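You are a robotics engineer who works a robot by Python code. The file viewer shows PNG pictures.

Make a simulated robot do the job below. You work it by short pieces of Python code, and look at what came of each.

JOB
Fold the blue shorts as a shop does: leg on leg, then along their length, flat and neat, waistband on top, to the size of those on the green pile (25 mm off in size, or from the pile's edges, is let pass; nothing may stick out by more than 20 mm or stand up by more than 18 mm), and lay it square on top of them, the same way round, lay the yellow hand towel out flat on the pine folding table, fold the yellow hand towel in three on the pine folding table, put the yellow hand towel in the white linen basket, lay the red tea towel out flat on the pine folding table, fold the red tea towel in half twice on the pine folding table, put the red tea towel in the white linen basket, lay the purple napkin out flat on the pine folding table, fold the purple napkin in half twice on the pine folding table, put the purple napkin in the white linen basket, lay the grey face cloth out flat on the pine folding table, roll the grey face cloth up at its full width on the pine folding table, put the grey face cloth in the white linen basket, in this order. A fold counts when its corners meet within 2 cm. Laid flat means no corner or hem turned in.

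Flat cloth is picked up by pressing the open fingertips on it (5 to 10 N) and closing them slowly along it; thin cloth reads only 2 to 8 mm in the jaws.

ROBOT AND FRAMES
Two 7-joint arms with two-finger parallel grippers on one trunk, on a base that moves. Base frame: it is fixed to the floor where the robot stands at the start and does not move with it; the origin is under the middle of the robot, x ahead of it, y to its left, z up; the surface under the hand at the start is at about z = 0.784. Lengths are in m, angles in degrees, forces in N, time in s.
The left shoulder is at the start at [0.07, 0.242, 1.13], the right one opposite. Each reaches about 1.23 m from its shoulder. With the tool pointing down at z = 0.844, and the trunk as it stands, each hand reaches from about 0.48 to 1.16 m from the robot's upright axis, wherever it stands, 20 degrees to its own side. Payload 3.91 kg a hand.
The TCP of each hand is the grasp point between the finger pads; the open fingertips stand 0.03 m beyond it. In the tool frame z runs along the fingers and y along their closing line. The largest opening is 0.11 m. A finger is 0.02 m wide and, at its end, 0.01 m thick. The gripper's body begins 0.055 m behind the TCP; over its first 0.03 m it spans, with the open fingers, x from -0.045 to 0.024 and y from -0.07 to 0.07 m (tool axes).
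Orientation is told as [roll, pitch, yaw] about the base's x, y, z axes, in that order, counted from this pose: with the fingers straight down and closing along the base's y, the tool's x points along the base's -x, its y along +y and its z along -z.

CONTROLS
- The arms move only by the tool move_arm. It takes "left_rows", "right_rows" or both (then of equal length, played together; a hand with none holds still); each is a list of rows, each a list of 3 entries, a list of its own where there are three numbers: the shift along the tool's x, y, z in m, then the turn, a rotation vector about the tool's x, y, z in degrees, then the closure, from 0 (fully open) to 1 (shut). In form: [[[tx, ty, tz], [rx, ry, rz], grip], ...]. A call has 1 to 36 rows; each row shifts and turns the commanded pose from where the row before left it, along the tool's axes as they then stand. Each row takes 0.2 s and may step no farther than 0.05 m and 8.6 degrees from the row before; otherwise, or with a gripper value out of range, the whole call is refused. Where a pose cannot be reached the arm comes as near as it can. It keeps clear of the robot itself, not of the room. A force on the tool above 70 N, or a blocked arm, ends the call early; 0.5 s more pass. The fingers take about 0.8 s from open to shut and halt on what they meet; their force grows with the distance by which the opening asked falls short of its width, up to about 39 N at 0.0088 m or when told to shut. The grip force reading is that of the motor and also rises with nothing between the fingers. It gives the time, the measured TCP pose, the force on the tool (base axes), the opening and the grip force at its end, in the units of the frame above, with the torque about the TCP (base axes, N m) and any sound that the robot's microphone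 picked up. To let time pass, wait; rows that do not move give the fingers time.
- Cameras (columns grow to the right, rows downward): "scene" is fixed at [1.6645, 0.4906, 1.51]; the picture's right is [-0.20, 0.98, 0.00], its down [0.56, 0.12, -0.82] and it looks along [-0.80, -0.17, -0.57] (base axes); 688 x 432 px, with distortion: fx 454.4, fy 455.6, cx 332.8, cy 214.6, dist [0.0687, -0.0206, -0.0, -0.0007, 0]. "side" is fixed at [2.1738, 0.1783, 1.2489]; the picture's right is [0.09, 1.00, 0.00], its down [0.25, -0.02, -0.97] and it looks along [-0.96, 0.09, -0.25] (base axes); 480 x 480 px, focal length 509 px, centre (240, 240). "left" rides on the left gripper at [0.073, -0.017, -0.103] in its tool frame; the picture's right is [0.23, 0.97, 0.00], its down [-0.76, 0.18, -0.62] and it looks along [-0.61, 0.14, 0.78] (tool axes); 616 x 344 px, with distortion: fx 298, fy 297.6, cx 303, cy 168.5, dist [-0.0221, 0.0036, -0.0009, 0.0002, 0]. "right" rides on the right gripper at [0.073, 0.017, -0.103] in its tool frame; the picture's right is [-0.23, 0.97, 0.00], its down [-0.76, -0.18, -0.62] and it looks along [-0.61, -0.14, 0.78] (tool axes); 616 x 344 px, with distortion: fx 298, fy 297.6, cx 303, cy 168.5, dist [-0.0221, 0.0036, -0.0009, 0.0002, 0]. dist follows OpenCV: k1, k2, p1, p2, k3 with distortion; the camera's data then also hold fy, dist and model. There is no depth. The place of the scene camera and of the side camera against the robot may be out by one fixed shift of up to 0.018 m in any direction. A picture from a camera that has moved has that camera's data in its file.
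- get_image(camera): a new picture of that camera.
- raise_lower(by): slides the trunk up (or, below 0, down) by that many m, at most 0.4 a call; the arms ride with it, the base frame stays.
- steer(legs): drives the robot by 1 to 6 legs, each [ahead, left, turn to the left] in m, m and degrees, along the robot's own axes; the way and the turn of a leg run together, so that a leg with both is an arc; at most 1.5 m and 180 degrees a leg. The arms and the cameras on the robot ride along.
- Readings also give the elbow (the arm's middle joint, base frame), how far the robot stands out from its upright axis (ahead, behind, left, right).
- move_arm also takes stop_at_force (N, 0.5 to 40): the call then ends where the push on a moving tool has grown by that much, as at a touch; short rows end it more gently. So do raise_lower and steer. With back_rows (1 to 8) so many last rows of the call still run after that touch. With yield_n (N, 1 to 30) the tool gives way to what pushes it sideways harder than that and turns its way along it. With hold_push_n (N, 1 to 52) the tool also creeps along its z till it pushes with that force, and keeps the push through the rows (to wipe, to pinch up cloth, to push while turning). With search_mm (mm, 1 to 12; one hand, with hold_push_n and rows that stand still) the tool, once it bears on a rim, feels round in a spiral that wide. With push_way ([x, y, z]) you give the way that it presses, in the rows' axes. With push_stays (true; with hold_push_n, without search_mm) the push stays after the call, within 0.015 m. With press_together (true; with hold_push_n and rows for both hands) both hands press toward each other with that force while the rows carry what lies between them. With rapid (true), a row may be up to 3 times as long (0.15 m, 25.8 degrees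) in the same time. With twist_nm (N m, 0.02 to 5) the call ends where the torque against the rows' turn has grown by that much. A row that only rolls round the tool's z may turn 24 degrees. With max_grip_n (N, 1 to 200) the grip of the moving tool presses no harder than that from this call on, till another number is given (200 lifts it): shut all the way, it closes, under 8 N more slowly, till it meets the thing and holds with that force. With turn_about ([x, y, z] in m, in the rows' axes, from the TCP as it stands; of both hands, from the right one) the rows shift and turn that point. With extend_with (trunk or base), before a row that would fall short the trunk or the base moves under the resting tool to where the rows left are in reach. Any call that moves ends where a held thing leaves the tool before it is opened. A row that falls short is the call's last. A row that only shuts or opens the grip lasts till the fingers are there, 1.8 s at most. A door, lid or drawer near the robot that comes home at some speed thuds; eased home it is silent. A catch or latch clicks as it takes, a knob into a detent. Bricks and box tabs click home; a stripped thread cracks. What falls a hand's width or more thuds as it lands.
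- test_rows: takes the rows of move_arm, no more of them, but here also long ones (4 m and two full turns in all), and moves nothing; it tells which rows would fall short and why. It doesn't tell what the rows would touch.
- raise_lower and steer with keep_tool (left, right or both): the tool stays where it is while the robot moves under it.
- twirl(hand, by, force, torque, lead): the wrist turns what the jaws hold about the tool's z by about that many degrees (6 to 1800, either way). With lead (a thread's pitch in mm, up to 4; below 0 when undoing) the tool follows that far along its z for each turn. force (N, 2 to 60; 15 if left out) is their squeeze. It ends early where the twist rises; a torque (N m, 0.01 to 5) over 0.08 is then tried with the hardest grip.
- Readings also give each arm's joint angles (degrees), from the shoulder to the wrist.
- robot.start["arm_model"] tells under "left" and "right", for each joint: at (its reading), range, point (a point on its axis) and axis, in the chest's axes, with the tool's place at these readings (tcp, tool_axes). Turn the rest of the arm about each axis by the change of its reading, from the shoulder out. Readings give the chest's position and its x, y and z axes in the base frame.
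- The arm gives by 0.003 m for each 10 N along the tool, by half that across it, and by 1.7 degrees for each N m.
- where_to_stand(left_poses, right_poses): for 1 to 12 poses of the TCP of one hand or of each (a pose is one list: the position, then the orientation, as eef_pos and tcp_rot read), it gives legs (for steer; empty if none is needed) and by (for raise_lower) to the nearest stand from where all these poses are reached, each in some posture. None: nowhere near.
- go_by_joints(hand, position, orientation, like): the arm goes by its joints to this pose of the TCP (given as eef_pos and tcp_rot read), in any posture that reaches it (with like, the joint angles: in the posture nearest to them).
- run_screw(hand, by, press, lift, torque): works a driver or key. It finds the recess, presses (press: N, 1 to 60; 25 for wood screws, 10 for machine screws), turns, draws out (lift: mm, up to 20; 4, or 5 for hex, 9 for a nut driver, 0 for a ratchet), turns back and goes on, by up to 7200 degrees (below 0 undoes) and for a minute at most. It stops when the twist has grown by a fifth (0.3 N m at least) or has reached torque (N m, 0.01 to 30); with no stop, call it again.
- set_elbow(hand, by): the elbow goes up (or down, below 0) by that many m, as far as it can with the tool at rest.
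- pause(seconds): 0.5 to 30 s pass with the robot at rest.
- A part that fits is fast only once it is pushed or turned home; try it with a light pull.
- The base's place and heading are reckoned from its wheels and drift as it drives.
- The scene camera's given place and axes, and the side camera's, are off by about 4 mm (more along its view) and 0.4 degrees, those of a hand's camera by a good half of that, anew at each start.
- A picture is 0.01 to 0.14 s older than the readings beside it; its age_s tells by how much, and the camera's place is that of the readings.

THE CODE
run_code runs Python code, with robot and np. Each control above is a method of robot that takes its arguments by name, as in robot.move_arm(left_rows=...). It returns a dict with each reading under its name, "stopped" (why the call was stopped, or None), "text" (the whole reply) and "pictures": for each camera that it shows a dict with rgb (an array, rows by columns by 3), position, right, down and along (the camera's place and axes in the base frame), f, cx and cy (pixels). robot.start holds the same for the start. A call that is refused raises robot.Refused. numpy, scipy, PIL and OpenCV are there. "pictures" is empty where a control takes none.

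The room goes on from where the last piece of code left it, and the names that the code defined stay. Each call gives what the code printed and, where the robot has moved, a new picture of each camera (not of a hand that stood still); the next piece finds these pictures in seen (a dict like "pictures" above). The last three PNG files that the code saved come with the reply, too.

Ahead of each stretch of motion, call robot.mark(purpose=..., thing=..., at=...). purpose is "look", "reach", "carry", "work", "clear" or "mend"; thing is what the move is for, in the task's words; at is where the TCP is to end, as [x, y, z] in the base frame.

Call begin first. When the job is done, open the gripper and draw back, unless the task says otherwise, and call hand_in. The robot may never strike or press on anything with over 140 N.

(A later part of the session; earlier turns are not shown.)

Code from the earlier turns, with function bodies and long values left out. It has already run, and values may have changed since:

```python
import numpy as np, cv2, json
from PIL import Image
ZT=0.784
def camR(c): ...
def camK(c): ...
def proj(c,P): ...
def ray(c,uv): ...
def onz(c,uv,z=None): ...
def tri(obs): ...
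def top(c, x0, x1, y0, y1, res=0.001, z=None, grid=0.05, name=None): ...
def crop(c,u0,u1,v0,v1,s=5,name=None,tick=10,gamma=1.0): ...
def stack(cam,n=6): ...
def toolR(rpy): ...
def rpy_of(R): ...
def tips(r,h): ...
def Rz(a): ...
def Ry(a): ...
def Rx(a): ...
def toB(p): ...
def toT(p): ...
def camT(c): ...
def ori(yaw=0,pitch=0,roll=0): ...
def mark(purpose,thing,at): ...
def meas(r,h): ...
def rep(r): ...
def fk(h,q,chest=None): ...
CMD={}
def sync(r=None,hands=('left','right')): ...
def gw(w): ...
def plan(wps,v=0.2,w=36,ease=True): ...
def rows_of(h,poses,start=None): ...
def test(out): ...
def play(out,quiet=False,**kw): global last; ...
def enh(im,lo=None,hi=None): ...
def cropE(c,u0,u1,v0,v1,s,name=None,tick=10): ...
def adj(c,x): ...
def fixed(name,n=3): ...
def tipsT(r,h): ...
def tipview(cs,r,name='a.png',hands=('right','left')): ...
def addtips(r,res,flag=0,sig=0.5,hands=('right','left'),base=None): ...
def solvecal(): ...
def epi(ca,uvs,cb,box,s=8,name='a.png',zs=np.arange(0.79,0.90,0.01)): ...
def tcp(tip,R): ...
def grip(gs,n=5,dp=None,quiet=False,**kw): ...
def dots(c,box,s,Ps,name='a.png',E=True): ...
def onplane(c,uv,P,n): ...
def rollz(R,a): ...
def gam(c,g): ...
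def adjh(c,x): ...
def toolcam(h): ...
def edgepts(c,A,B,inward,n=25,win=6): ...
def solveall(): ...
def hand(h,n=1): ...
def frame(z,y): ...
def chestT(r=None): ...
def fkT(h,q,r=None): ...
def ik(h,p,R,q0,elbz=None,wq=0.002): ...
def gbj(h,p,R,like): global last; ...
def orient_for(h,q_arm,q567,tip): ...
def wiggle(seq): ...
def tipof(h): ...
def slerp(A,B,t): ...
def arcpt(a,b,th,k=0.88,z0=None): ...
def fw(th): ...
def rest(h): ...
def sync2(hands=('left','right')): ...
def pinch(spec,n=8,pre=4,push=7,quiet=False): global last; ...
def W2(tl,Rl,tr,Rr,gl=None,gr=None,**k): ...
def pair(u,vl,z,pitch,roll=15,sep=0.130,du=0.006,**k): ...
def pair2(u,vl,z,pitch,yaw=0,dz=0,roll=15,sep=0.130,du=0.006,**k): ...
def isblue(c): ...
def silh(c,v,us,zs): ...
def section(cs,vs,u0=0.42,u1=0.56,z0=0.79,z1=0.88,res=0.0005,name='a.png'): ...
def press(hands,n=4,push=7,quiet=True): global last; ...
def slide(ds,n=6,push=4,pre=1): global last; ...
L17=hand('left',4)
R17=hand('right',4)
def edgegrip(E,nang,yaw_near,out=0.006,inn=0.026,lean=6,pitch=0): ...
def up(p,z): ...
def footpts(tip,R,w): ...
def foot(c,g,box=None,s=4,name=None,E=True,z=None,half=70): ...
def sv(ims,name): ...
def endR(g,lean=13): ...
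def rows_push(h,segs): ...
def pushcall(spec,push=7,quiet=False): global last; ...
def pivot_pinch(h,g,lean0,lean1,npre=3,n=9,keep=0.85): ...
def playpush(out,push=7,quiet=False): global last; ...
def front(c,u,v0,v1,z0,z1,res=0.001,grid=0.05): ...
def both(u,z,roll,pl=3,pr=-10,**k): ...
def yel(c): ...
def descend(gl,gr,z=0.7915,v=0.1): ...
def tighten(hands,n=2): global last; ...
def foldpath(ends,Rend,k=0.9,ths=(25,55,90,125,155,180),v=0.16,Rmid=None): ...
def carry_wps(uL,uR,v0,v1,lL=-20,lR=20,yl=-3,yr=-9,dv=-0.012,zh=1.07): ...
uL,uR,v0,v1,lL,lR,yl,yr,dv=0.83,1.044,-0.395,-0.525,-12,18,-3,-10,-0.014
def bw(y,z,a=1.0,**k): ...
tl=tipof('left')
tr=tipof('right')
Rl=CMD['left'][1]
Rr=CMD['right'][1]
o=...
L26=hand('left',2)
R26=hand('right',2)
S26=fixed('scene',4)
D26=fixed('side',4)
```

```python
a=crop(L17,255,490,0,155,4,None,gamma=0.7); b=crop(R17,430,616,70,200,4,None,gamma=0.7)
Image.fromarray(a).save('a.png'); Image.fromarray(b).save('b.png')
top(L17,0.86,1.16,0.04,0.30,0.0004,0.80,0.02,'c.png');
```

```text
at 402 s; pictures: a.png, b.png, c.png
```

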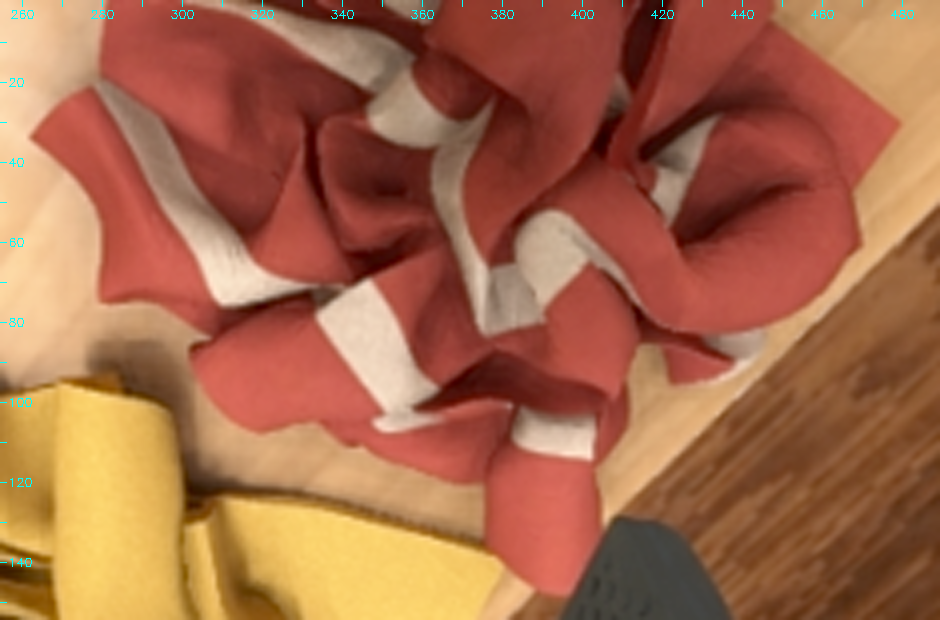

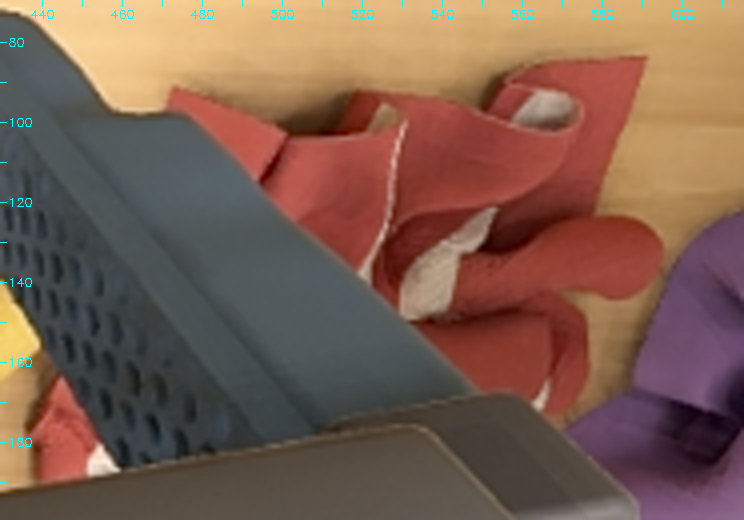

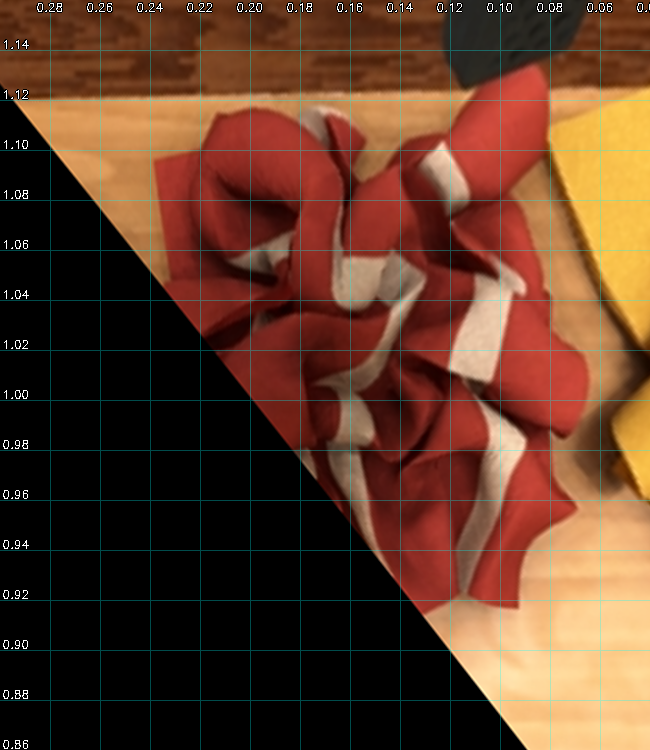

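```python
o=plan([W2((0.80,-0.12,1.01),ori(-35,0,-5),(0.97,-0.30,1.0),ori(-45,0,5)),
        W2((0.87,0.22,0.99),ori(-78,0,0),(0.91,0.0,0.97),ori(-80,0,0),gw(0.05),gw(0.05)),
        W2((0.905,0.315,0.95),ori(-90,-8,2),(0.905,0.10,0.92),ori(-90,0,2),gw(0.046),gw(0.046),v=0.15)],v=0.24,w=41)
t=test(o); print(t)
if 'every row' in t:
    mark('reach','red tea towel',(0.92,0.11,0.82))
    r=play(o); sync2(); L27=hand('left',4); R27=hand('right',4)
    sv([top(L27,0.86,1.04,0.06,0.30,0.0004,0.79,0.02),top(R27,0.86,1.04,0.02,0.16,0.0004,0.79,0.02)],'a.png')
```

```text
every row is in reach
t 407.4 stopped: None
L [0.9079 0.3166 0.9804] ypr [-90.   -8.3   1.9] F [ 0.3 -0.4 -0.2] w 0.0461 g 0.0 q [88, 48, -82, 75, 93, -90, -62] elb [0.45 0.54 1.12]
R [0.9038 0.1002 0.953 ] ypr [-90.   -0.1   2. ] F [-0.3  0.1 -0.2] w 0.0459 g 0.0 q [93, 2, -94, 58, -87, 87, -33] elb [ 0.59 -0.3   1.16]
chest [-0.02  -0.075  1.134]
  > left joints allow a turn about the tool's z of: [110.0, -230.0]
  > right joints allow a turn about the tool's z of: [200.0, -130.0]
  ! off left [ 0.0039 -0.0026  0.0007] 0.3
  ! off right [-0.0002  0.0002  0.003 ] 0.1
at 407 s; pictures: scene, right, left, side, a.png
```

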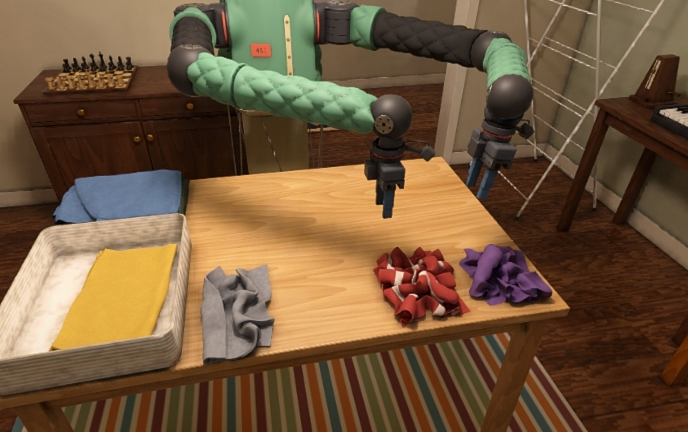

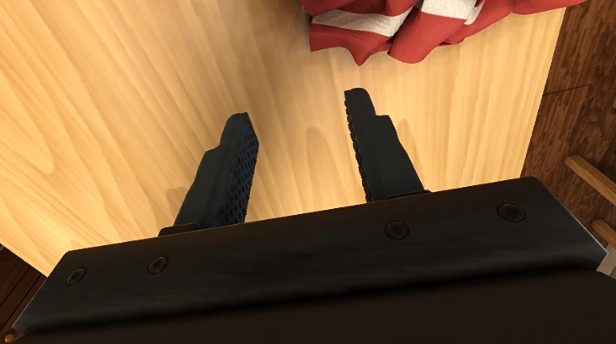

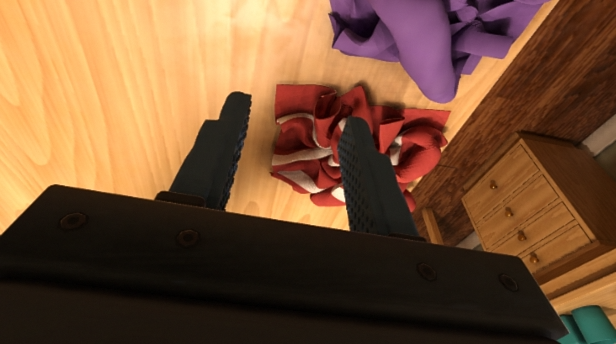

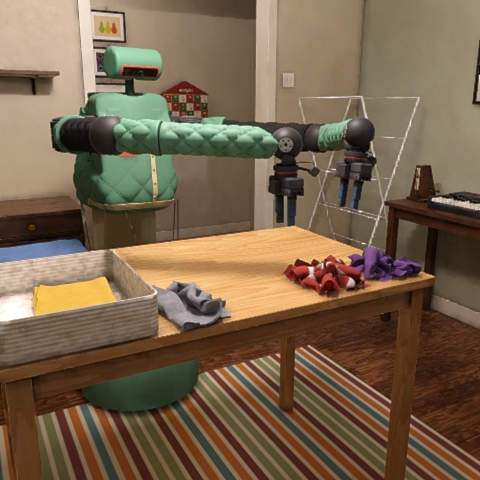

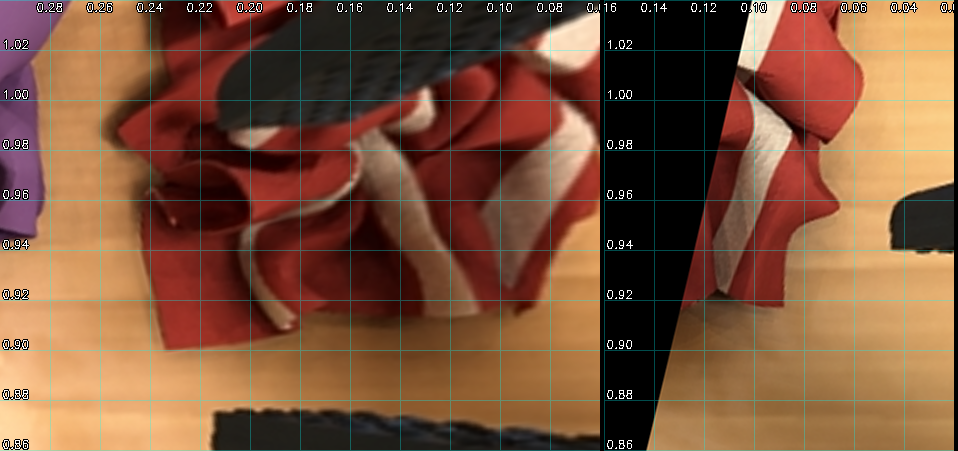

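```python
S27=fixed('scene',4); D27=fixed('side',4)
sv([crop(L27,260,370,70,205,6,None,gamma=0.6),crop(R27,290,420,0,85,5,None,gamma=0.7)],'a.png')
print('NL',tri([(L27,(276.5,84)),(R17,(591,83.5))]))
print('NR',tri([(R27,(310,51)),(R17,(473,91)),(L17,(262,33.5))]))
print('NR2',tri([(R27,(360,65)),(L17,(279.5,75))]))
print('NR3',tri([(R27,(311,21)),(L17,(279,20))]))
```

```text
NL (array([0.9014374 , 0.23065546, 0.78507017]), [[0.7, 0.3], [0.4, -0.7]])
NR (array([0.91711622, 0.08978729, 0.78930485]), [[-0.1, -1.4], [0.4, -0.4], [-0.5, 1.4]])
NR2 (array([0.95752809, 0.06764173, 0.79371733]), [[-0.1, 0.0], [0.1, 0.0]])
NR3 (array([0.92274357, 0.11595928, 0.80771238]), [[0.3, -0.0], [-0.1, -0.2]])
at 407 s; pictures: a.png
```

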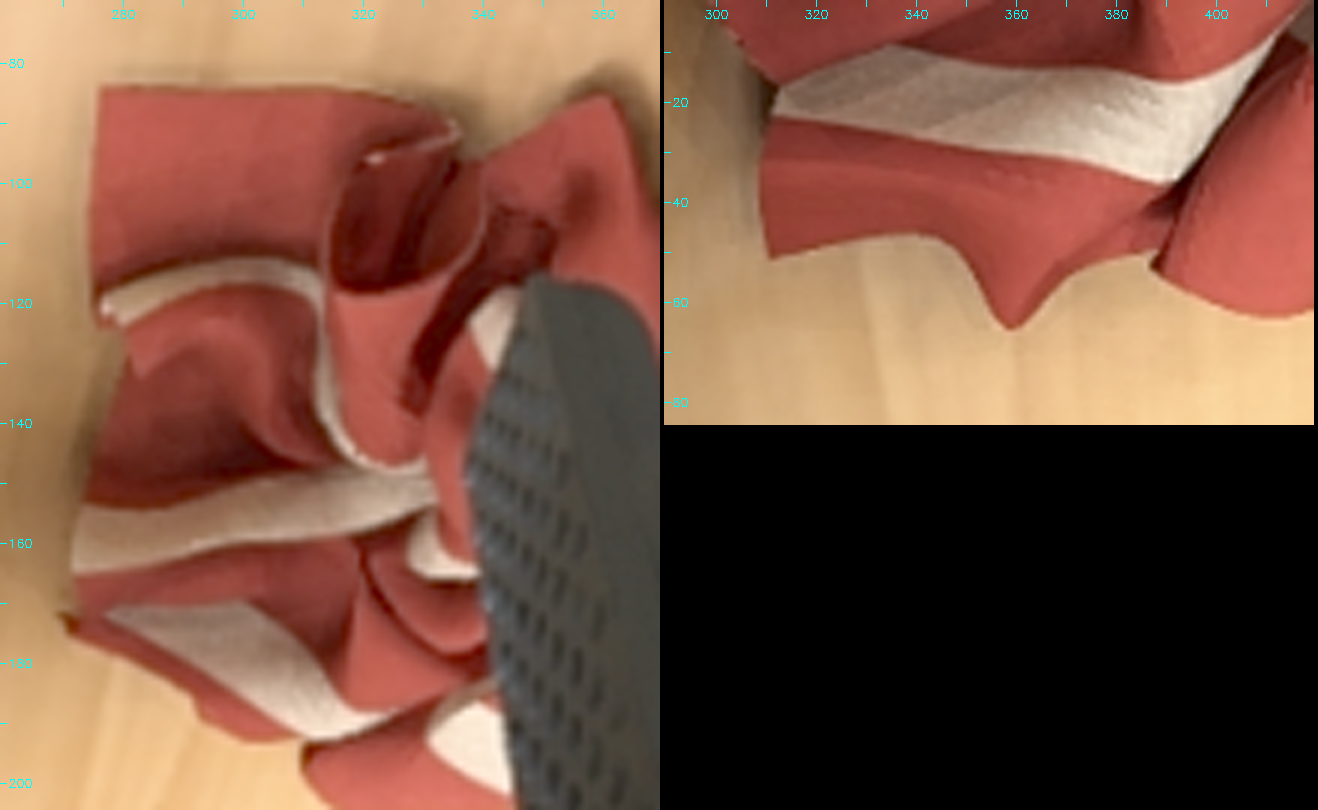

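```python
gR=edgegrip((0.918,0.105),180,-90,out=0.006,inn=0.030,lean=1.0)
print(gR['yaw'],gR['sg'],gR['tip'])
def descend1(h,g,z=0.7895,v=0.12,via=None):
    w=[] if via is None else via
    return plan(w+[{h:(tcp(up(g['tip'],z+0.02),g['R']),g['R'],gw(g['w']))},{h:(tcp(up(g['tip'],z),g['R']),g['R'],None),'v':0.05}],v=v)
r=play(descend1('right',gR),quiet=True); press(['right'],4,7)
R28=hand('right',2); crop(R28,215,395,30,200,3,'a.png',gamma=0.6);
```

```text
-90 1 [0.93  0.105 0.784]
[('right', array([0.9317, 0.1059, 0.7854]), array([-1.7, -1.5,  7. ]))]
at 411 s; pictures: scene, right, side, a.png
```

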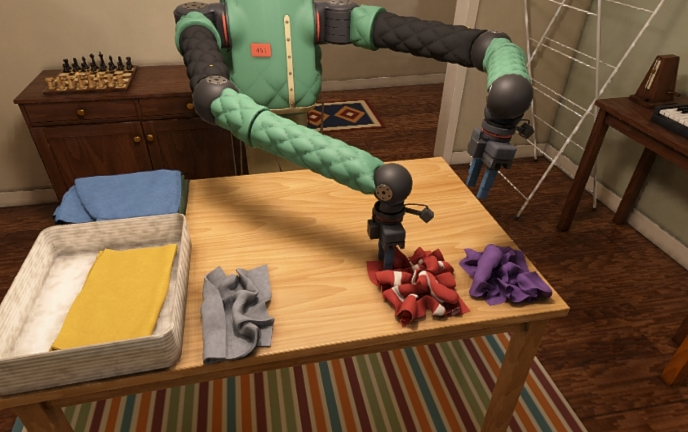

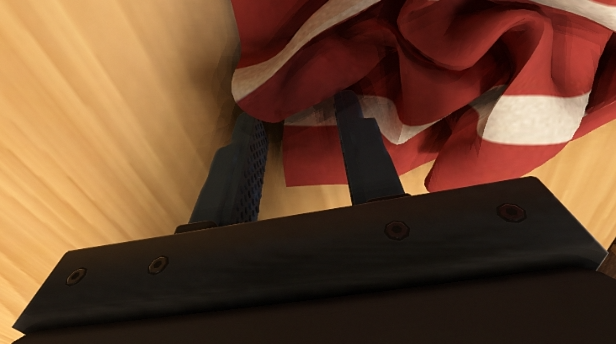

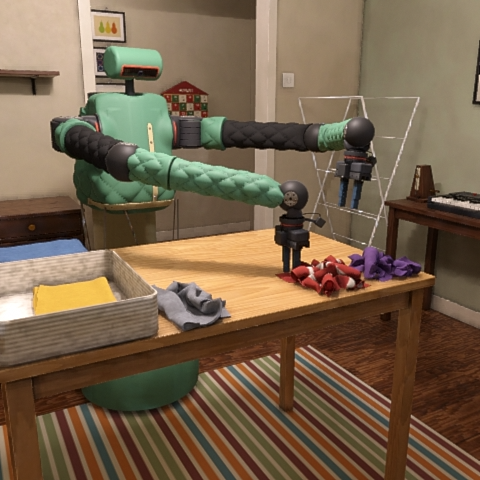

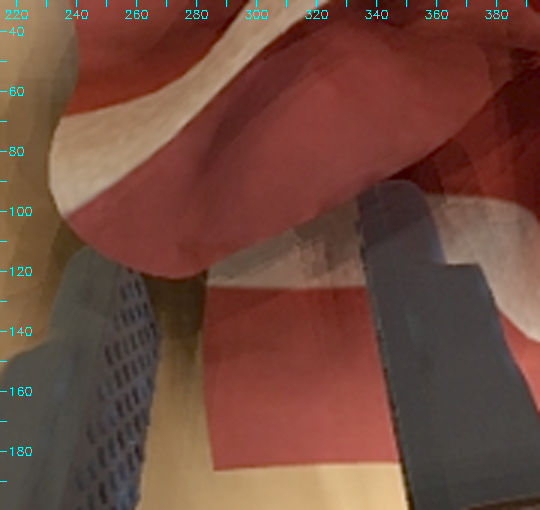

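```python
print(onz(R28,[(286,186),(283,125),(347,184)],0.785))
t=tipof('right'); R=CMD['right'][1]
o=plan([{'right':(tcp(up(t,0.791),R),R,None),'n':1},{'right':(tcp((0.932,0.082,0.7905),R),R,None),'n':2}],v=0.06,ease=False)
r=play(o,quiet=True); press(['right'],4,7)
R28=hand('right',2); crop(R28,215,395,30,200,3,'a.png',gamma=0.6);
```

```text
[[0.91294837 0.06450556 0.785     ]
 [0.92210148 0.1049242  0.785     ]
 [0.94851767 0.05715342 0.785     ]]
  ! off right [-0.0002  0.0017 -0.0038] 0.1
[('right', array([0.9313, 0.0832, 0.7849]), array([-1.2, -0.3,  7.9]))]
at 413 s; pictures: scene, right, side, a.png
```

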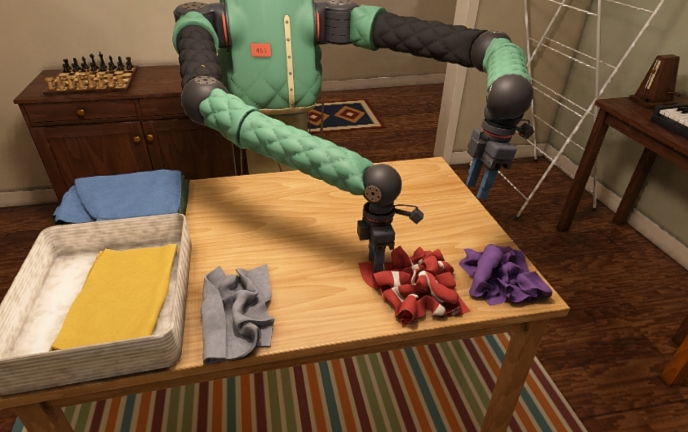

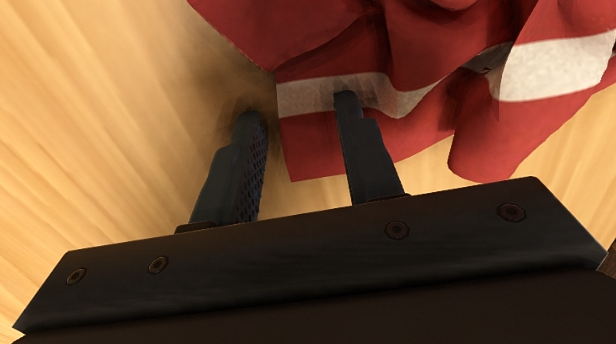

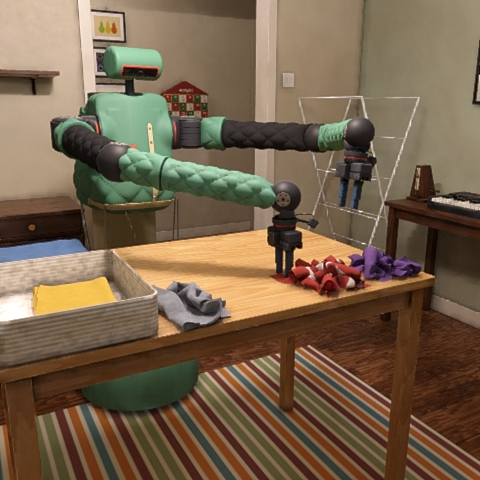

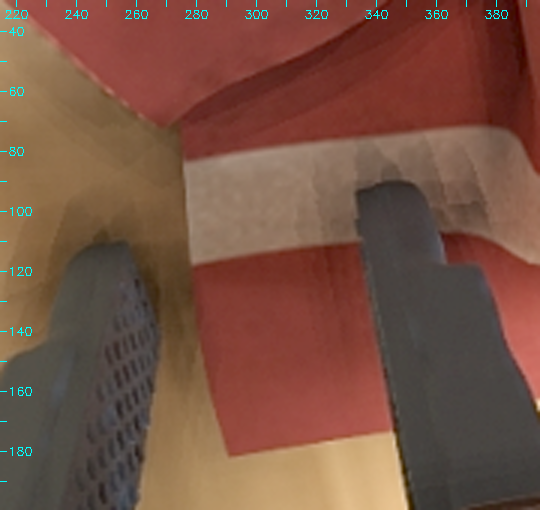

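```python
def unload(hands,d=0.003):
    for h in hands: CMD[h][0]=CMD[h][0]+CMD[h][1][:,2]*d
P=onz(R28,[(291,181),(279,117)],0.785); print(P)
unload(['right']); t=tipof('right')
E=P[0]+(P[1]-P[0])/np.linalg.norm(P[1]-P[0])*0.019
gR=edgegrip(E[:2],176,-90,out=0.003,inn=0.030,lean=0.5); R=gR['R']
o=plan([{'right':(tcp(up(t,0.793),R),R,None),'n':1.5},{'right':(tcp(up(gR['tip'],0.793),R),R,gw(gR['w'])),'n':2},{'right':(tcp(up(gR['tip'],0.788),R),R,None),'n':1}],v=0.06,ease=False)
r=play(o,quiet=True)
r=playpush({'right':pivot_pinch('right',gR,0.5,0.5,4,7,keep=0.3)},7)
R28=hand('right',2); crop(R28,215,395,30,200,3,'a.png',gamma=0.6);
```

```text
[[0.91679182 0.04372952 0.785     ]
 [0.921422   0.08587029 0.785     ]]
t 417.9 stopped: None
L [0.9077 0.3167 0.9805] ypr [-90.   -8.3   2. ] F [ 0.  -0.2 -0.6] w 0.0461 g 0.0 q [88, 47, -82, 75, 93, -90, -62] elb [0.45 0.54 1.12]
R [0.9364 0.0619 0.8148] ypr [-94.3   0.    0.3] F [-2.   0.5  7.6] w 0.0023 g 39.0 q [85, 1, -97, 51, -90, 81, -36] elb [ 0.59 -0.3   1.07]
chest [-0.021 -0.075  1.134]
  > right joints allow a turn about the tool's z of: [200.0, -130.0]
right tip [0.9366 0.0618 0.7848]
at 418 s; pictures: scene, right, side, a.png
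```

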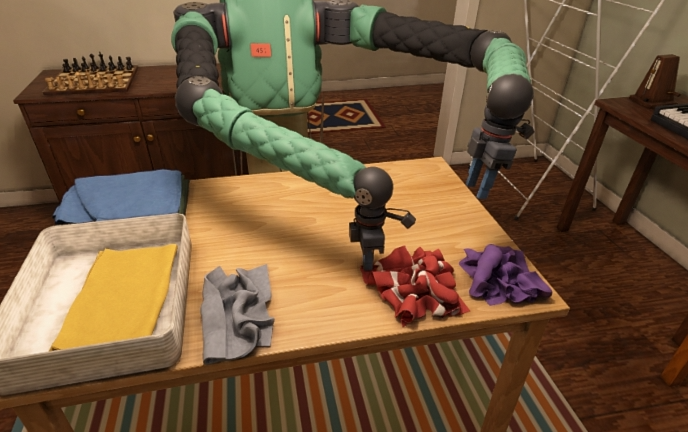

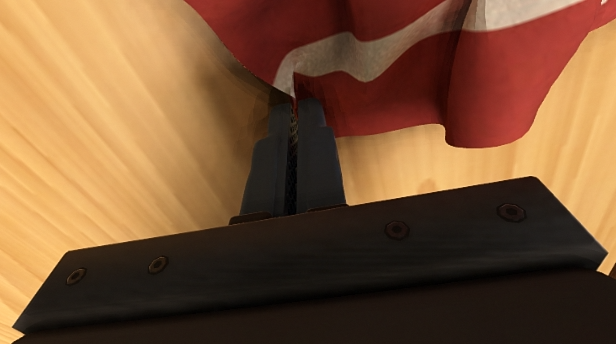

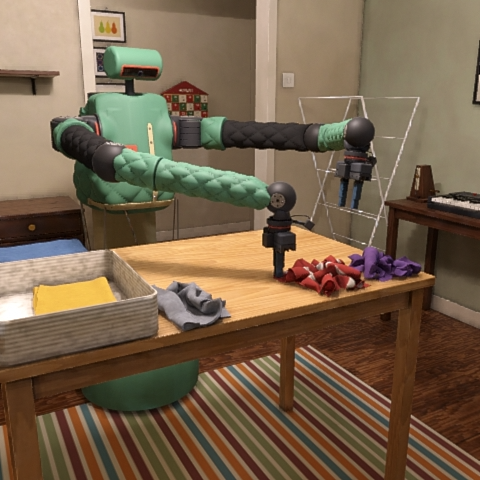

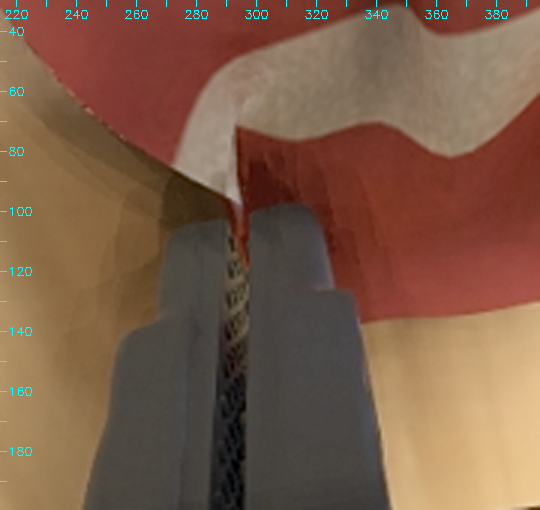

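```python
unload(['right'])
gL=edgegrip((0.903,0.2135),186,-90,out=0.003,inn=0.030,lean=0.5)
Rr=ori(-92,0,0)
o=plan([W2((0.908,0.28,0.92),ori(-88,-4,1),(0.934,0.05,0.81),Rr,gw(0.04),1.0),W2(up(gL['tip'],0.83),gL['R'],(0.93,0.02,0.83),Rr,gw(gL['w']),1.0)],v=0.14)
mark('reach','red tea towel',up(gL['tip'],0.815))
r=play(o); sync2(); L28=hand('left',3)
sv([foot(L28,gL,z=0.785,s=3),top(L28,0.87,0.99,0.15,0.27,0.0003,0.785,0.01)],'a.png')
```

```text
t 419.8 stopped: None
L [0.918  0.2128 0.8601] ypr [-84.3   0.2   0.5] F [-0.8 -0.1  0. ] w 0.0333 g 0.2 q [82, 39, -87, 75, 84, -87, -48] elb [0.5  0.47 1.08]
R [0.9299 0.019  0.8603] ypr [-91.9   0.    0.2] F [ 0.2 -0.6 -0.5] w 0.0023 g 39.1 q [87, 7, -96, 58, -89, 83, -36] elb [ 0.59 -0.35  1.11]
chest [-0.018 -0.074  1.136]
  > left joints allow a turn about the tool's z of: [120.0, -220.0]
  > right joints allow a turn about the tool's z of: [210.0, -130.0]
  ! off left [ 0.0018 -0.0021  0.0001] 0.4
at 420 s; pictures: scene, right, left, side, a.png
```

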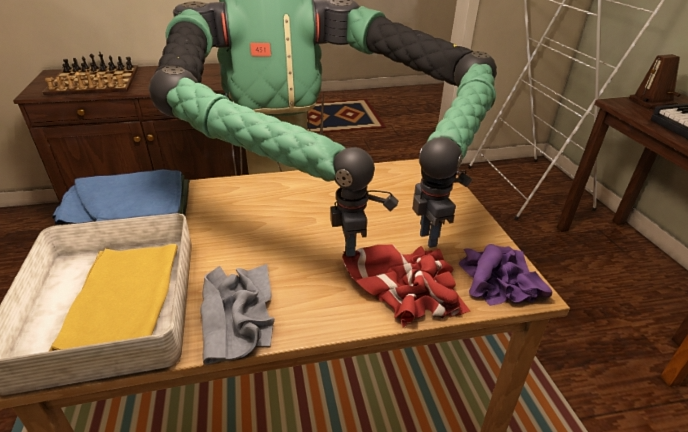

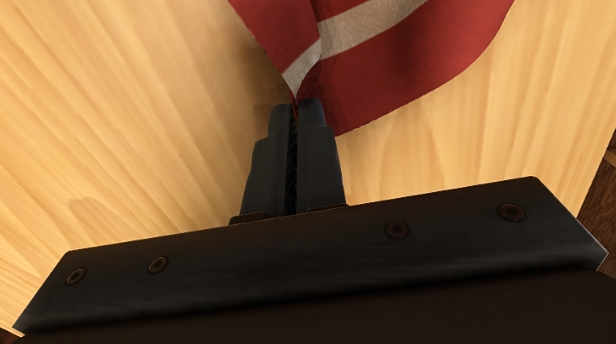

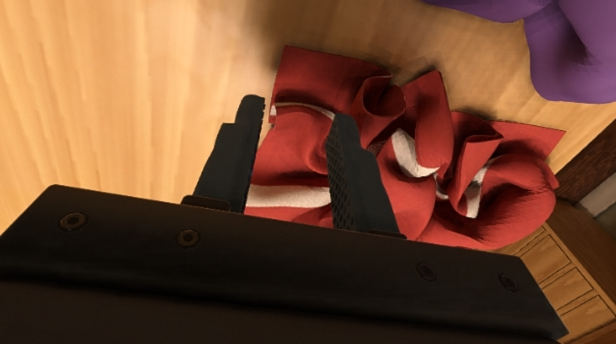

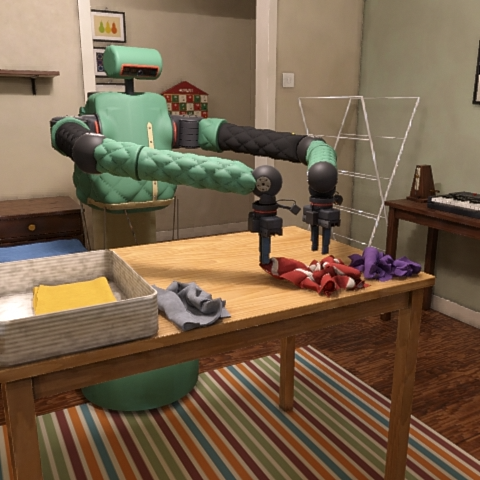

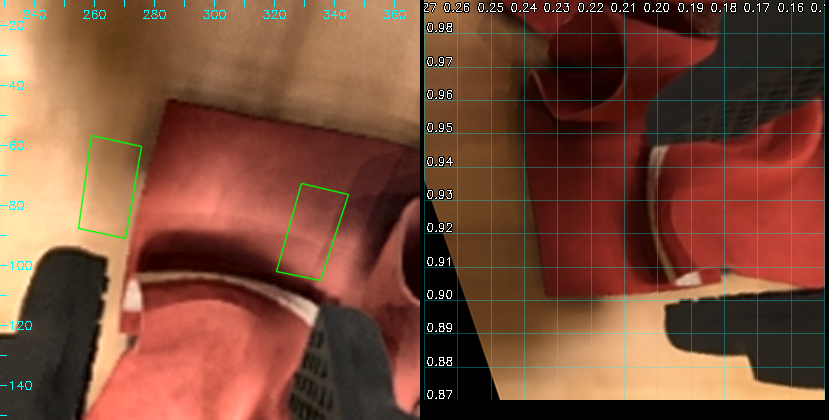

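```python
gL=edgegrip((0.902,0.2165),183,-90,out=0.002,inn=0.030,lean=0.5); R=gL['R']
o=plan([{'left':(tcp(up(gL['tip']+[0,0.007,0],0.802),R),R,gw(gL['w']))},{'left':(tcp(up(gL['tip'],0.789),R),R,None),'v':0.04}],v=0.09)
r=play(o,quiet=True)
r=playpush({'left':pivot_pinch('left',gL,0.5,0.5,4,7,keep=0.3)},7); unload(['left'])
L28=hand('left',2); crop(L28,215,395,30,200,3,'a.png',gamma=0.6);
```

```text
! off left [ 0.0029  0.0003 -0.0019] 0.1
t 429.9 stopped: None
L [0.9242 0.2186 0.8162] ypr [-86.9   0.    0.4] F [-2.   0.1  7.6] w 0.0019 g 38.8 q [80, 38, -88, 73, 84, -84, -52] elb [0.49 0.47 1.06]
R [0.9298 0.0189 0.8602] ypr [-91.9   0.1   0.2] F [ 0.2 -0.5  0. ] w 0.0023 g 38.6 q [87, 7, -96, 58, -89, 83, -37] elb [ 0.6  -0.35  1.1 ]
chest [-0.019 -0.076  1.134]
  > left joints allow a turn about the tool's z of: [120.0, -220.0]
left tip [0.9244 0.2186 0.7862]
at 430 s; pictures: scene, left, side, a.png
```

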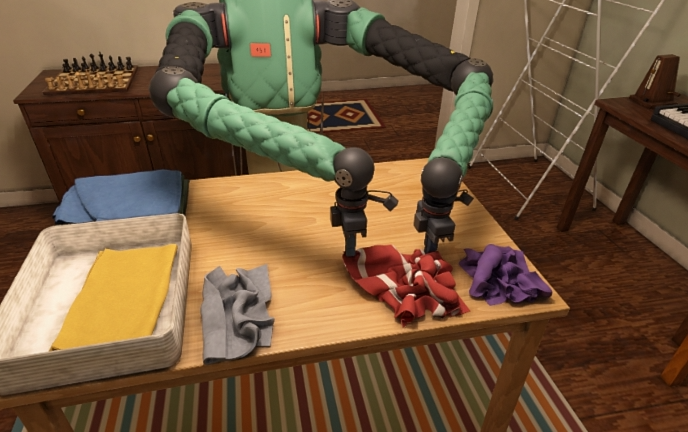

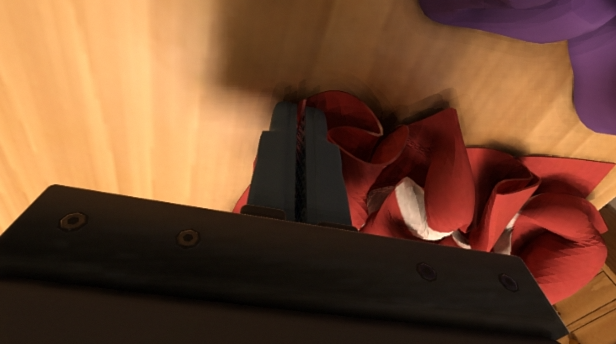

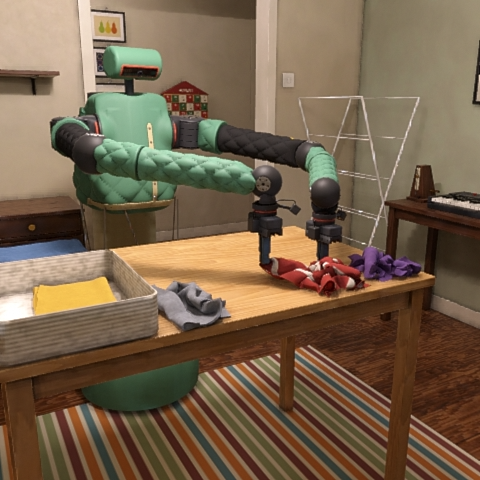

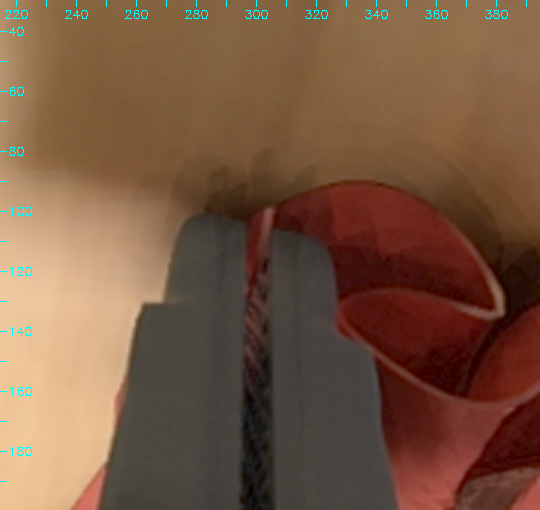

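```python
o=plan([W2((0.94,0.205,0.95),ori(-89,0,8),(0.94,-0.015,0.95),ori(-91,0,8),1.0,1.0),
        W2((1.0,0.185,1.15),ori(-90,0,25),(1.0,-0.055,1.15),ori(-90,0,25)),
        W2((1.04,0.18,1.29),ori(-90,0,38),(1.04,-0.07,1.29),ori(-90,0,38))],v=0.2)
t=test(o); print(t)
if 'every row' in t:
    mark('carry','red tea towel',(1.02,0.18,1.31))
    r=play(o); sync2(); S29=fixed('scene',2); D29=fixed('side',2)
    sv([front(S29,1.04,-0.2,0.3,0.72,1.34),front(D29,1.04,-0.2,0.3,0.72,1.34)],'a.png')
```

```text
every row is in reach
t 433.2 stopped: None
L [1.0199 0.1806 1.3111] ypr [-89.9   0.1  37.8] F [ 0.1  0.3 -1. ] w 0.0019 g 39.1 q [105, 32, -79, 66, 73, -81, -57] elb [0.52 0.42 1.26]
R [ 1.024  -0.0723  1.3165] ypr [-90.    0.   37.8] F [-0.1  0.9 -0.4] w 0.0023 g 38.8 q [112, 12, -92, 56, -100, 78, -44] elb [ 0.55 -0.4   1.33]
chest [-0.019 -0.077  1.132]
  > left joints allow a turn about the tool's z of: [110.0, -290.0]
  > right joints allow a turn about the tool's z of: [220.0, -120.0]
  ! off left [-0.0016  0.0006 -0.0025] 0.2
  ! off right [ 0.0024 -0.0023  0.0029] 0.2
at 436 s; pictures: scene, right, left, side, a.png
```

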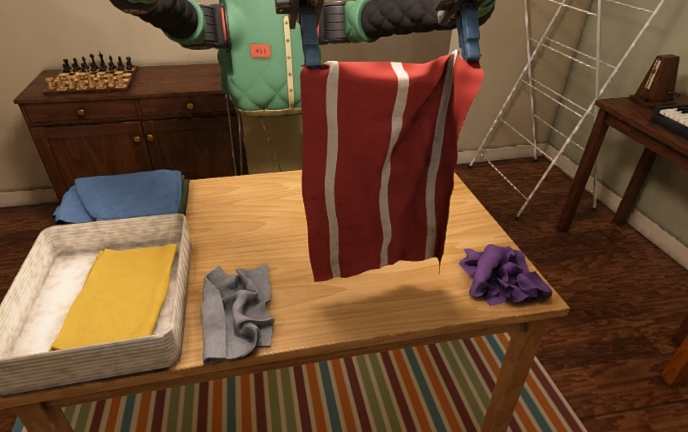

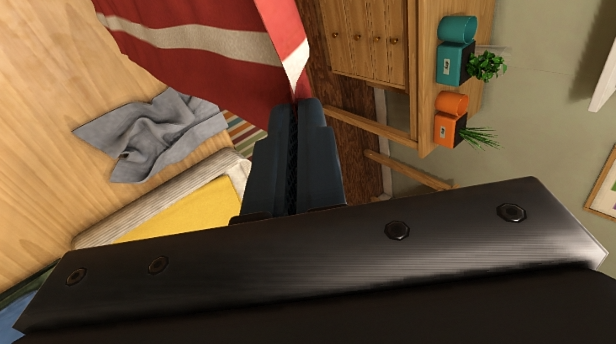

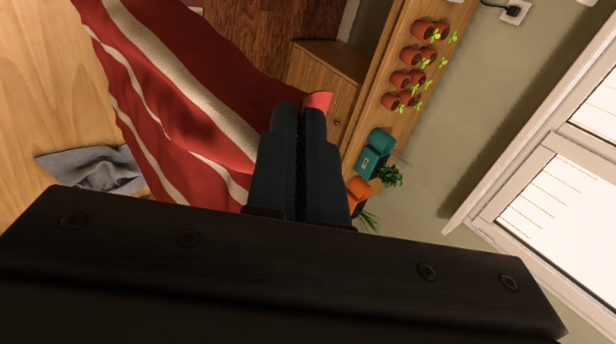

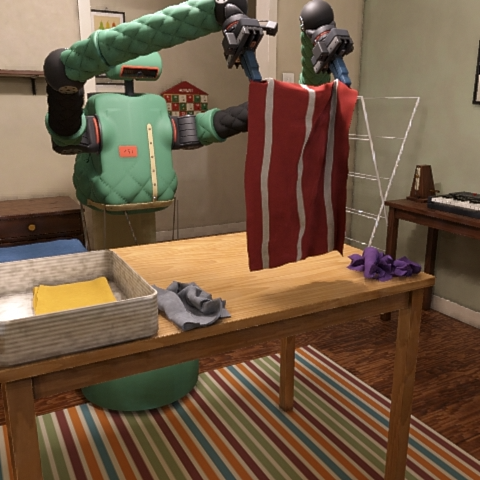

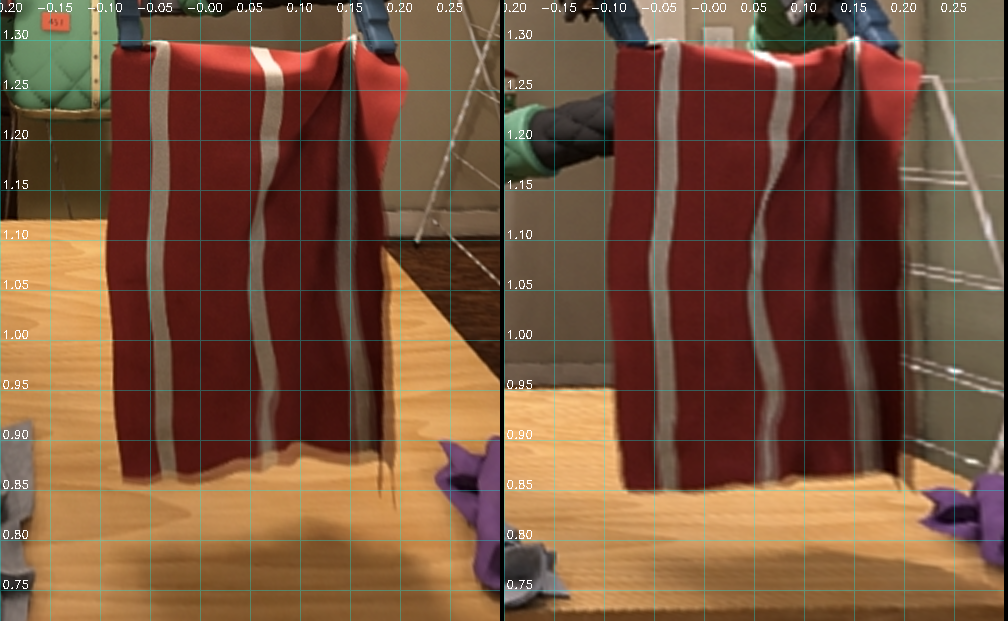

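```python
vc=0.05; hw=0.141
def both(u,z,roll,pl=0,pr=0,**k): return W2((u,vc+hw,z),ori(-90,pl,roll),(u,vc-hw,z),ori(-90,pr,roll),**k)
o=plan([both(1.13,1.28,44),both(1.17,1.24,48),both(1.172,1.18,48)],v=0.12)
t=test(o); print(t)
if 'every row' in t:
    mark('work','red tea towel',(1.15,0.19,1.20))
    r=play(o); sync2(); S29=fixed('scene',1); D29=fixed('side',1)
    sv([front(S29,1.172,-0.2,0.3,0.65,1.25),front(D29,1.172,-0.2,0.3,0.65,1.25)],'a.png')
```

```text
every row is in reach
t 440.1 stopped: None
L [1.1552 0.1926 1.2014] ypr [-90.    0.1  48.1] F [-0.5 -0.7  0.3] w 0.0019 g 39.0 q [98, 24, -80, 48, 66, -60, -63] elb [0.56 0.35 1.2 ]
R [ 1.1495 -0.0909  1.2004] ypr [-89.8   0.   48.1] F [-0.4 -0.5 -0.9] w 0.0023 g 39.1 q [103, 6, -94, 40, -108, 59, -50] elb [ 0.58 -0.34  1.25]
chest [-0.019 -0.077  1.132]
  > left joints allow a turn about the tool's z of: [110.0, -270.0]
  > right joints allow a turn about the tool's z of: [230.0, -120.0]
  ! off left [0.0055 0.0016 0.0013] 0.1
at 441 s; pictures: scene, right, left, side, a.png
```

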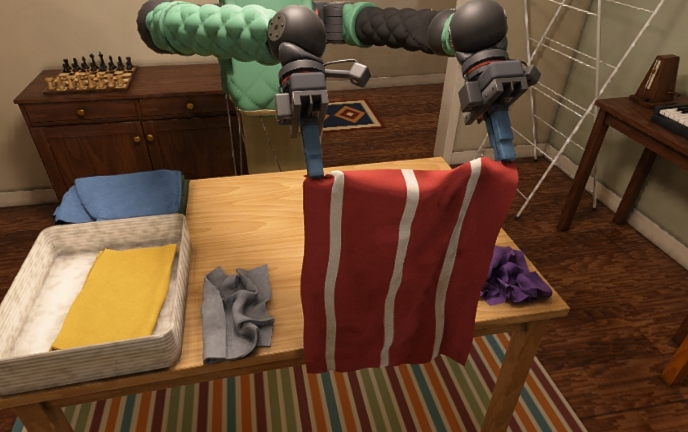

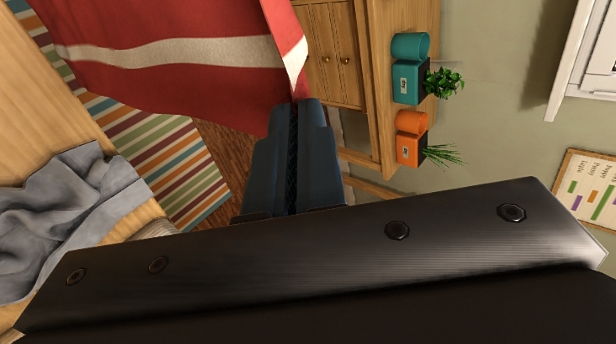

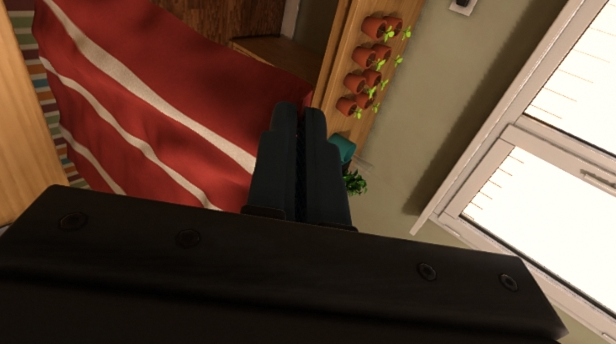

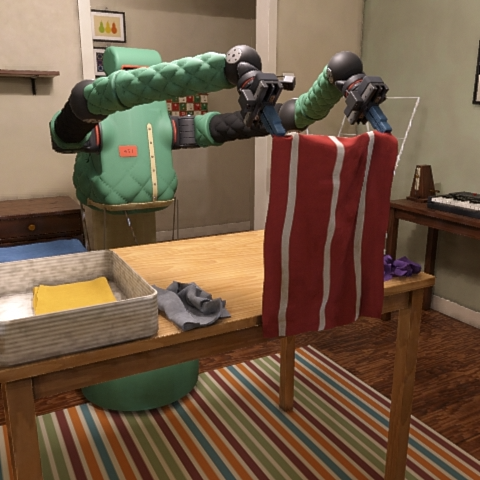

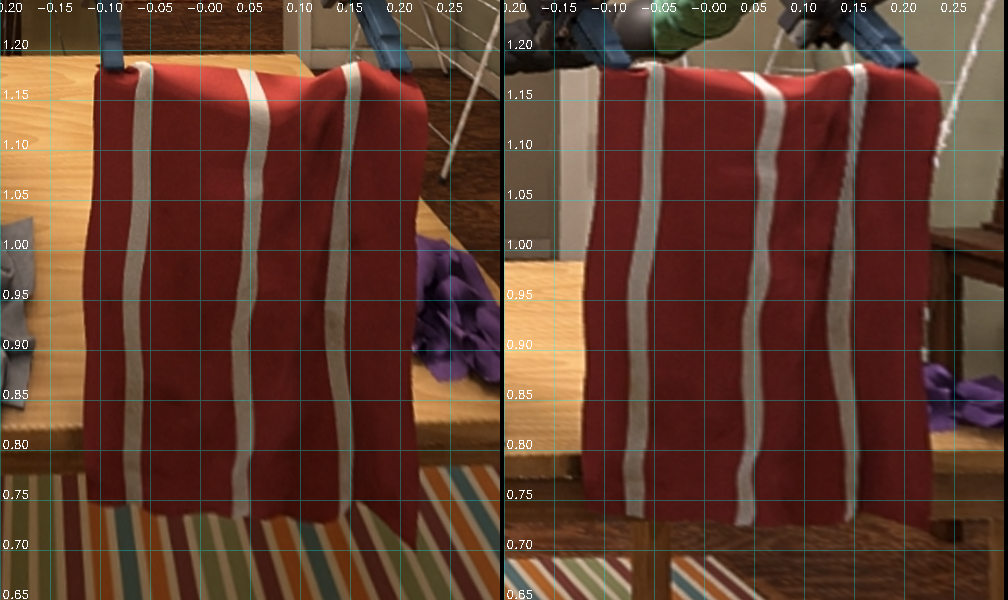

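```python
hw=0.150; vc=0.042
o=plan([both(1.15,1.05,46),both(1.08,0.925,42),both(0.95,0.86,34),both(0.75,0.835,20),both(0.57,0.815,8),both(0.515,0.797,4,v=0.07)],v=0.15)
t=test(o); print(t)
if 'every row' in t:
    mark('work','red tea towel',(0.513,0.19,0.827))
    r=play(o); sync2(); S29=fixed('scene',2)
    top(S29,0.44,1.06,-0.2,0.3,0.001,ZT+0.001,0.05,'a.png')
```

```text
every row is in reach
t 448.2 stopped: None
L [0.5137 0.1917 0.8254] ypr [-90.3  -0.3   4.3] F [ 0.  -3.7 -0.5] w 0.0019 g 39.1 q [76, 66, -92, 135, 72, -82, -20] elb [0.3  0.64 1.07]
R [ 0.5125 -0.1038  0.8244] ypr [-90.4   0.5   4.2] F [0.5 3.4 0. ] w 0.002 g 39.0 q [88, 34, -105, 129, -105, 79, 7] elb [ 0.52 -0.6   1.11]
chest [-0.022 -0.077  1.138]
  > left joints allow a turn about the tool's z of: [150.0, -190.0]
  > right joints allow a turn about the tool's z of: [170.0, -180.0]
  ! off right [-0.0004  0.0042 -0.0025] 0.7
at 448 s; pictures: scene, right, left, side, a.png
```

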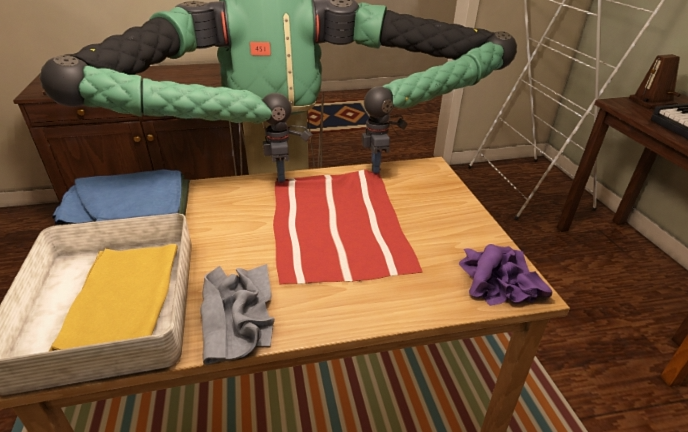

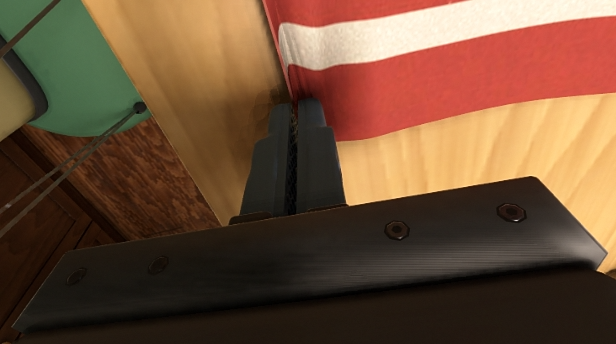

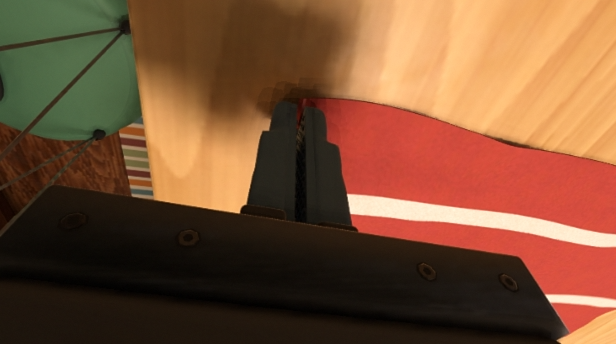

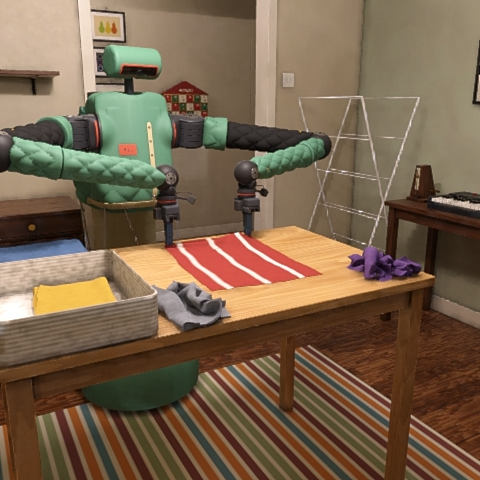

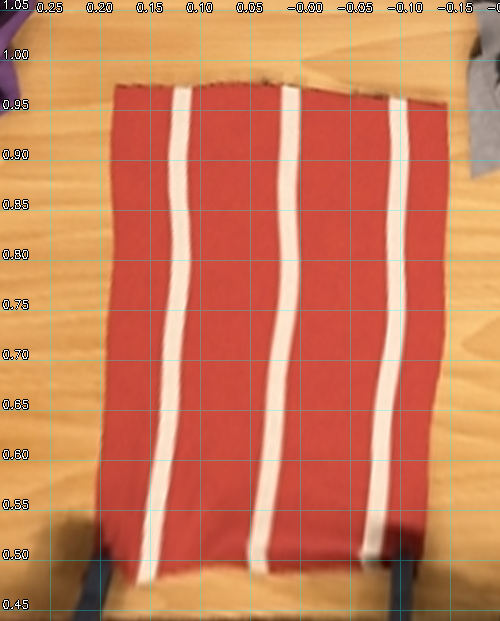

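```python
tl=tipof('left'); tr=tipof('right'); R=ori(-90,0,0)
tl=tl+[0,-0.001,0]; tr=tr+[0,0.001,0]
mark('clear','red tea towel',(0.505,0.19,0.87))
o=plan([W2(up(tl+[-0.003,0,0],0.791),R,up(tr+[-0.003,0,0],0.791),R,1.0,1.0,n=1.5),
        W2(up(tl+[-0.012,0,0],0.792),R,up(tr+[-0.012,0,0],0.792),R,gw(0.04),gw(0.04),n=3),
        W2(up(tl+[-0.012,0,0],0.835),R,up(tr+[-0.012,0,0],0.835),R,gw(0.05),gw(0.05))],v=0.1)
r=play(o); sync2(); S30=fixed('scene',3); L30=hand('left',2); R30=hand('right',2)
top(S30,0.44,1.02,-0.2,0.26,0.0008,ZT+0.001,0.05,'a.png')
sv([top(L30,0.45,0.57,0.12,0.24,0.0003,0.785,0.01),top(R30,0.45,0.57,-0.16,-0.04,0.0003,0.785,0.01)],'b.png')
```

```text
t 451.7 stopped: None
L [0.503  0.1911 0.8657] ypr [-89.6   0.6   0.1] F [-0.6 -0.7  0.5] w 0.0504 g 0.0 q [79, 66, -89, 136, 80, -87, -20] elb [0.3  0.64 1.09]
R [ 0.5032 -0.1033  0.8673] ypr [-89.9  -0.3  -0.2] F [ 0.2  0.5 -0.5] w 0.0502 g 0.1 q [91, 35, -102, 129, -96, 81, 5] elb [ 0.52 -0.6   1.13]
chest [-0.023 -0.077  1.138]
  > left joints allow a turn about the tool's z of: [150.0, -190.0]
  > right joints allow a turn about the tool's z of: [170.0, -170.0]
at 452 s; pictures: scene, right, left, side, a.png, b.png
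```

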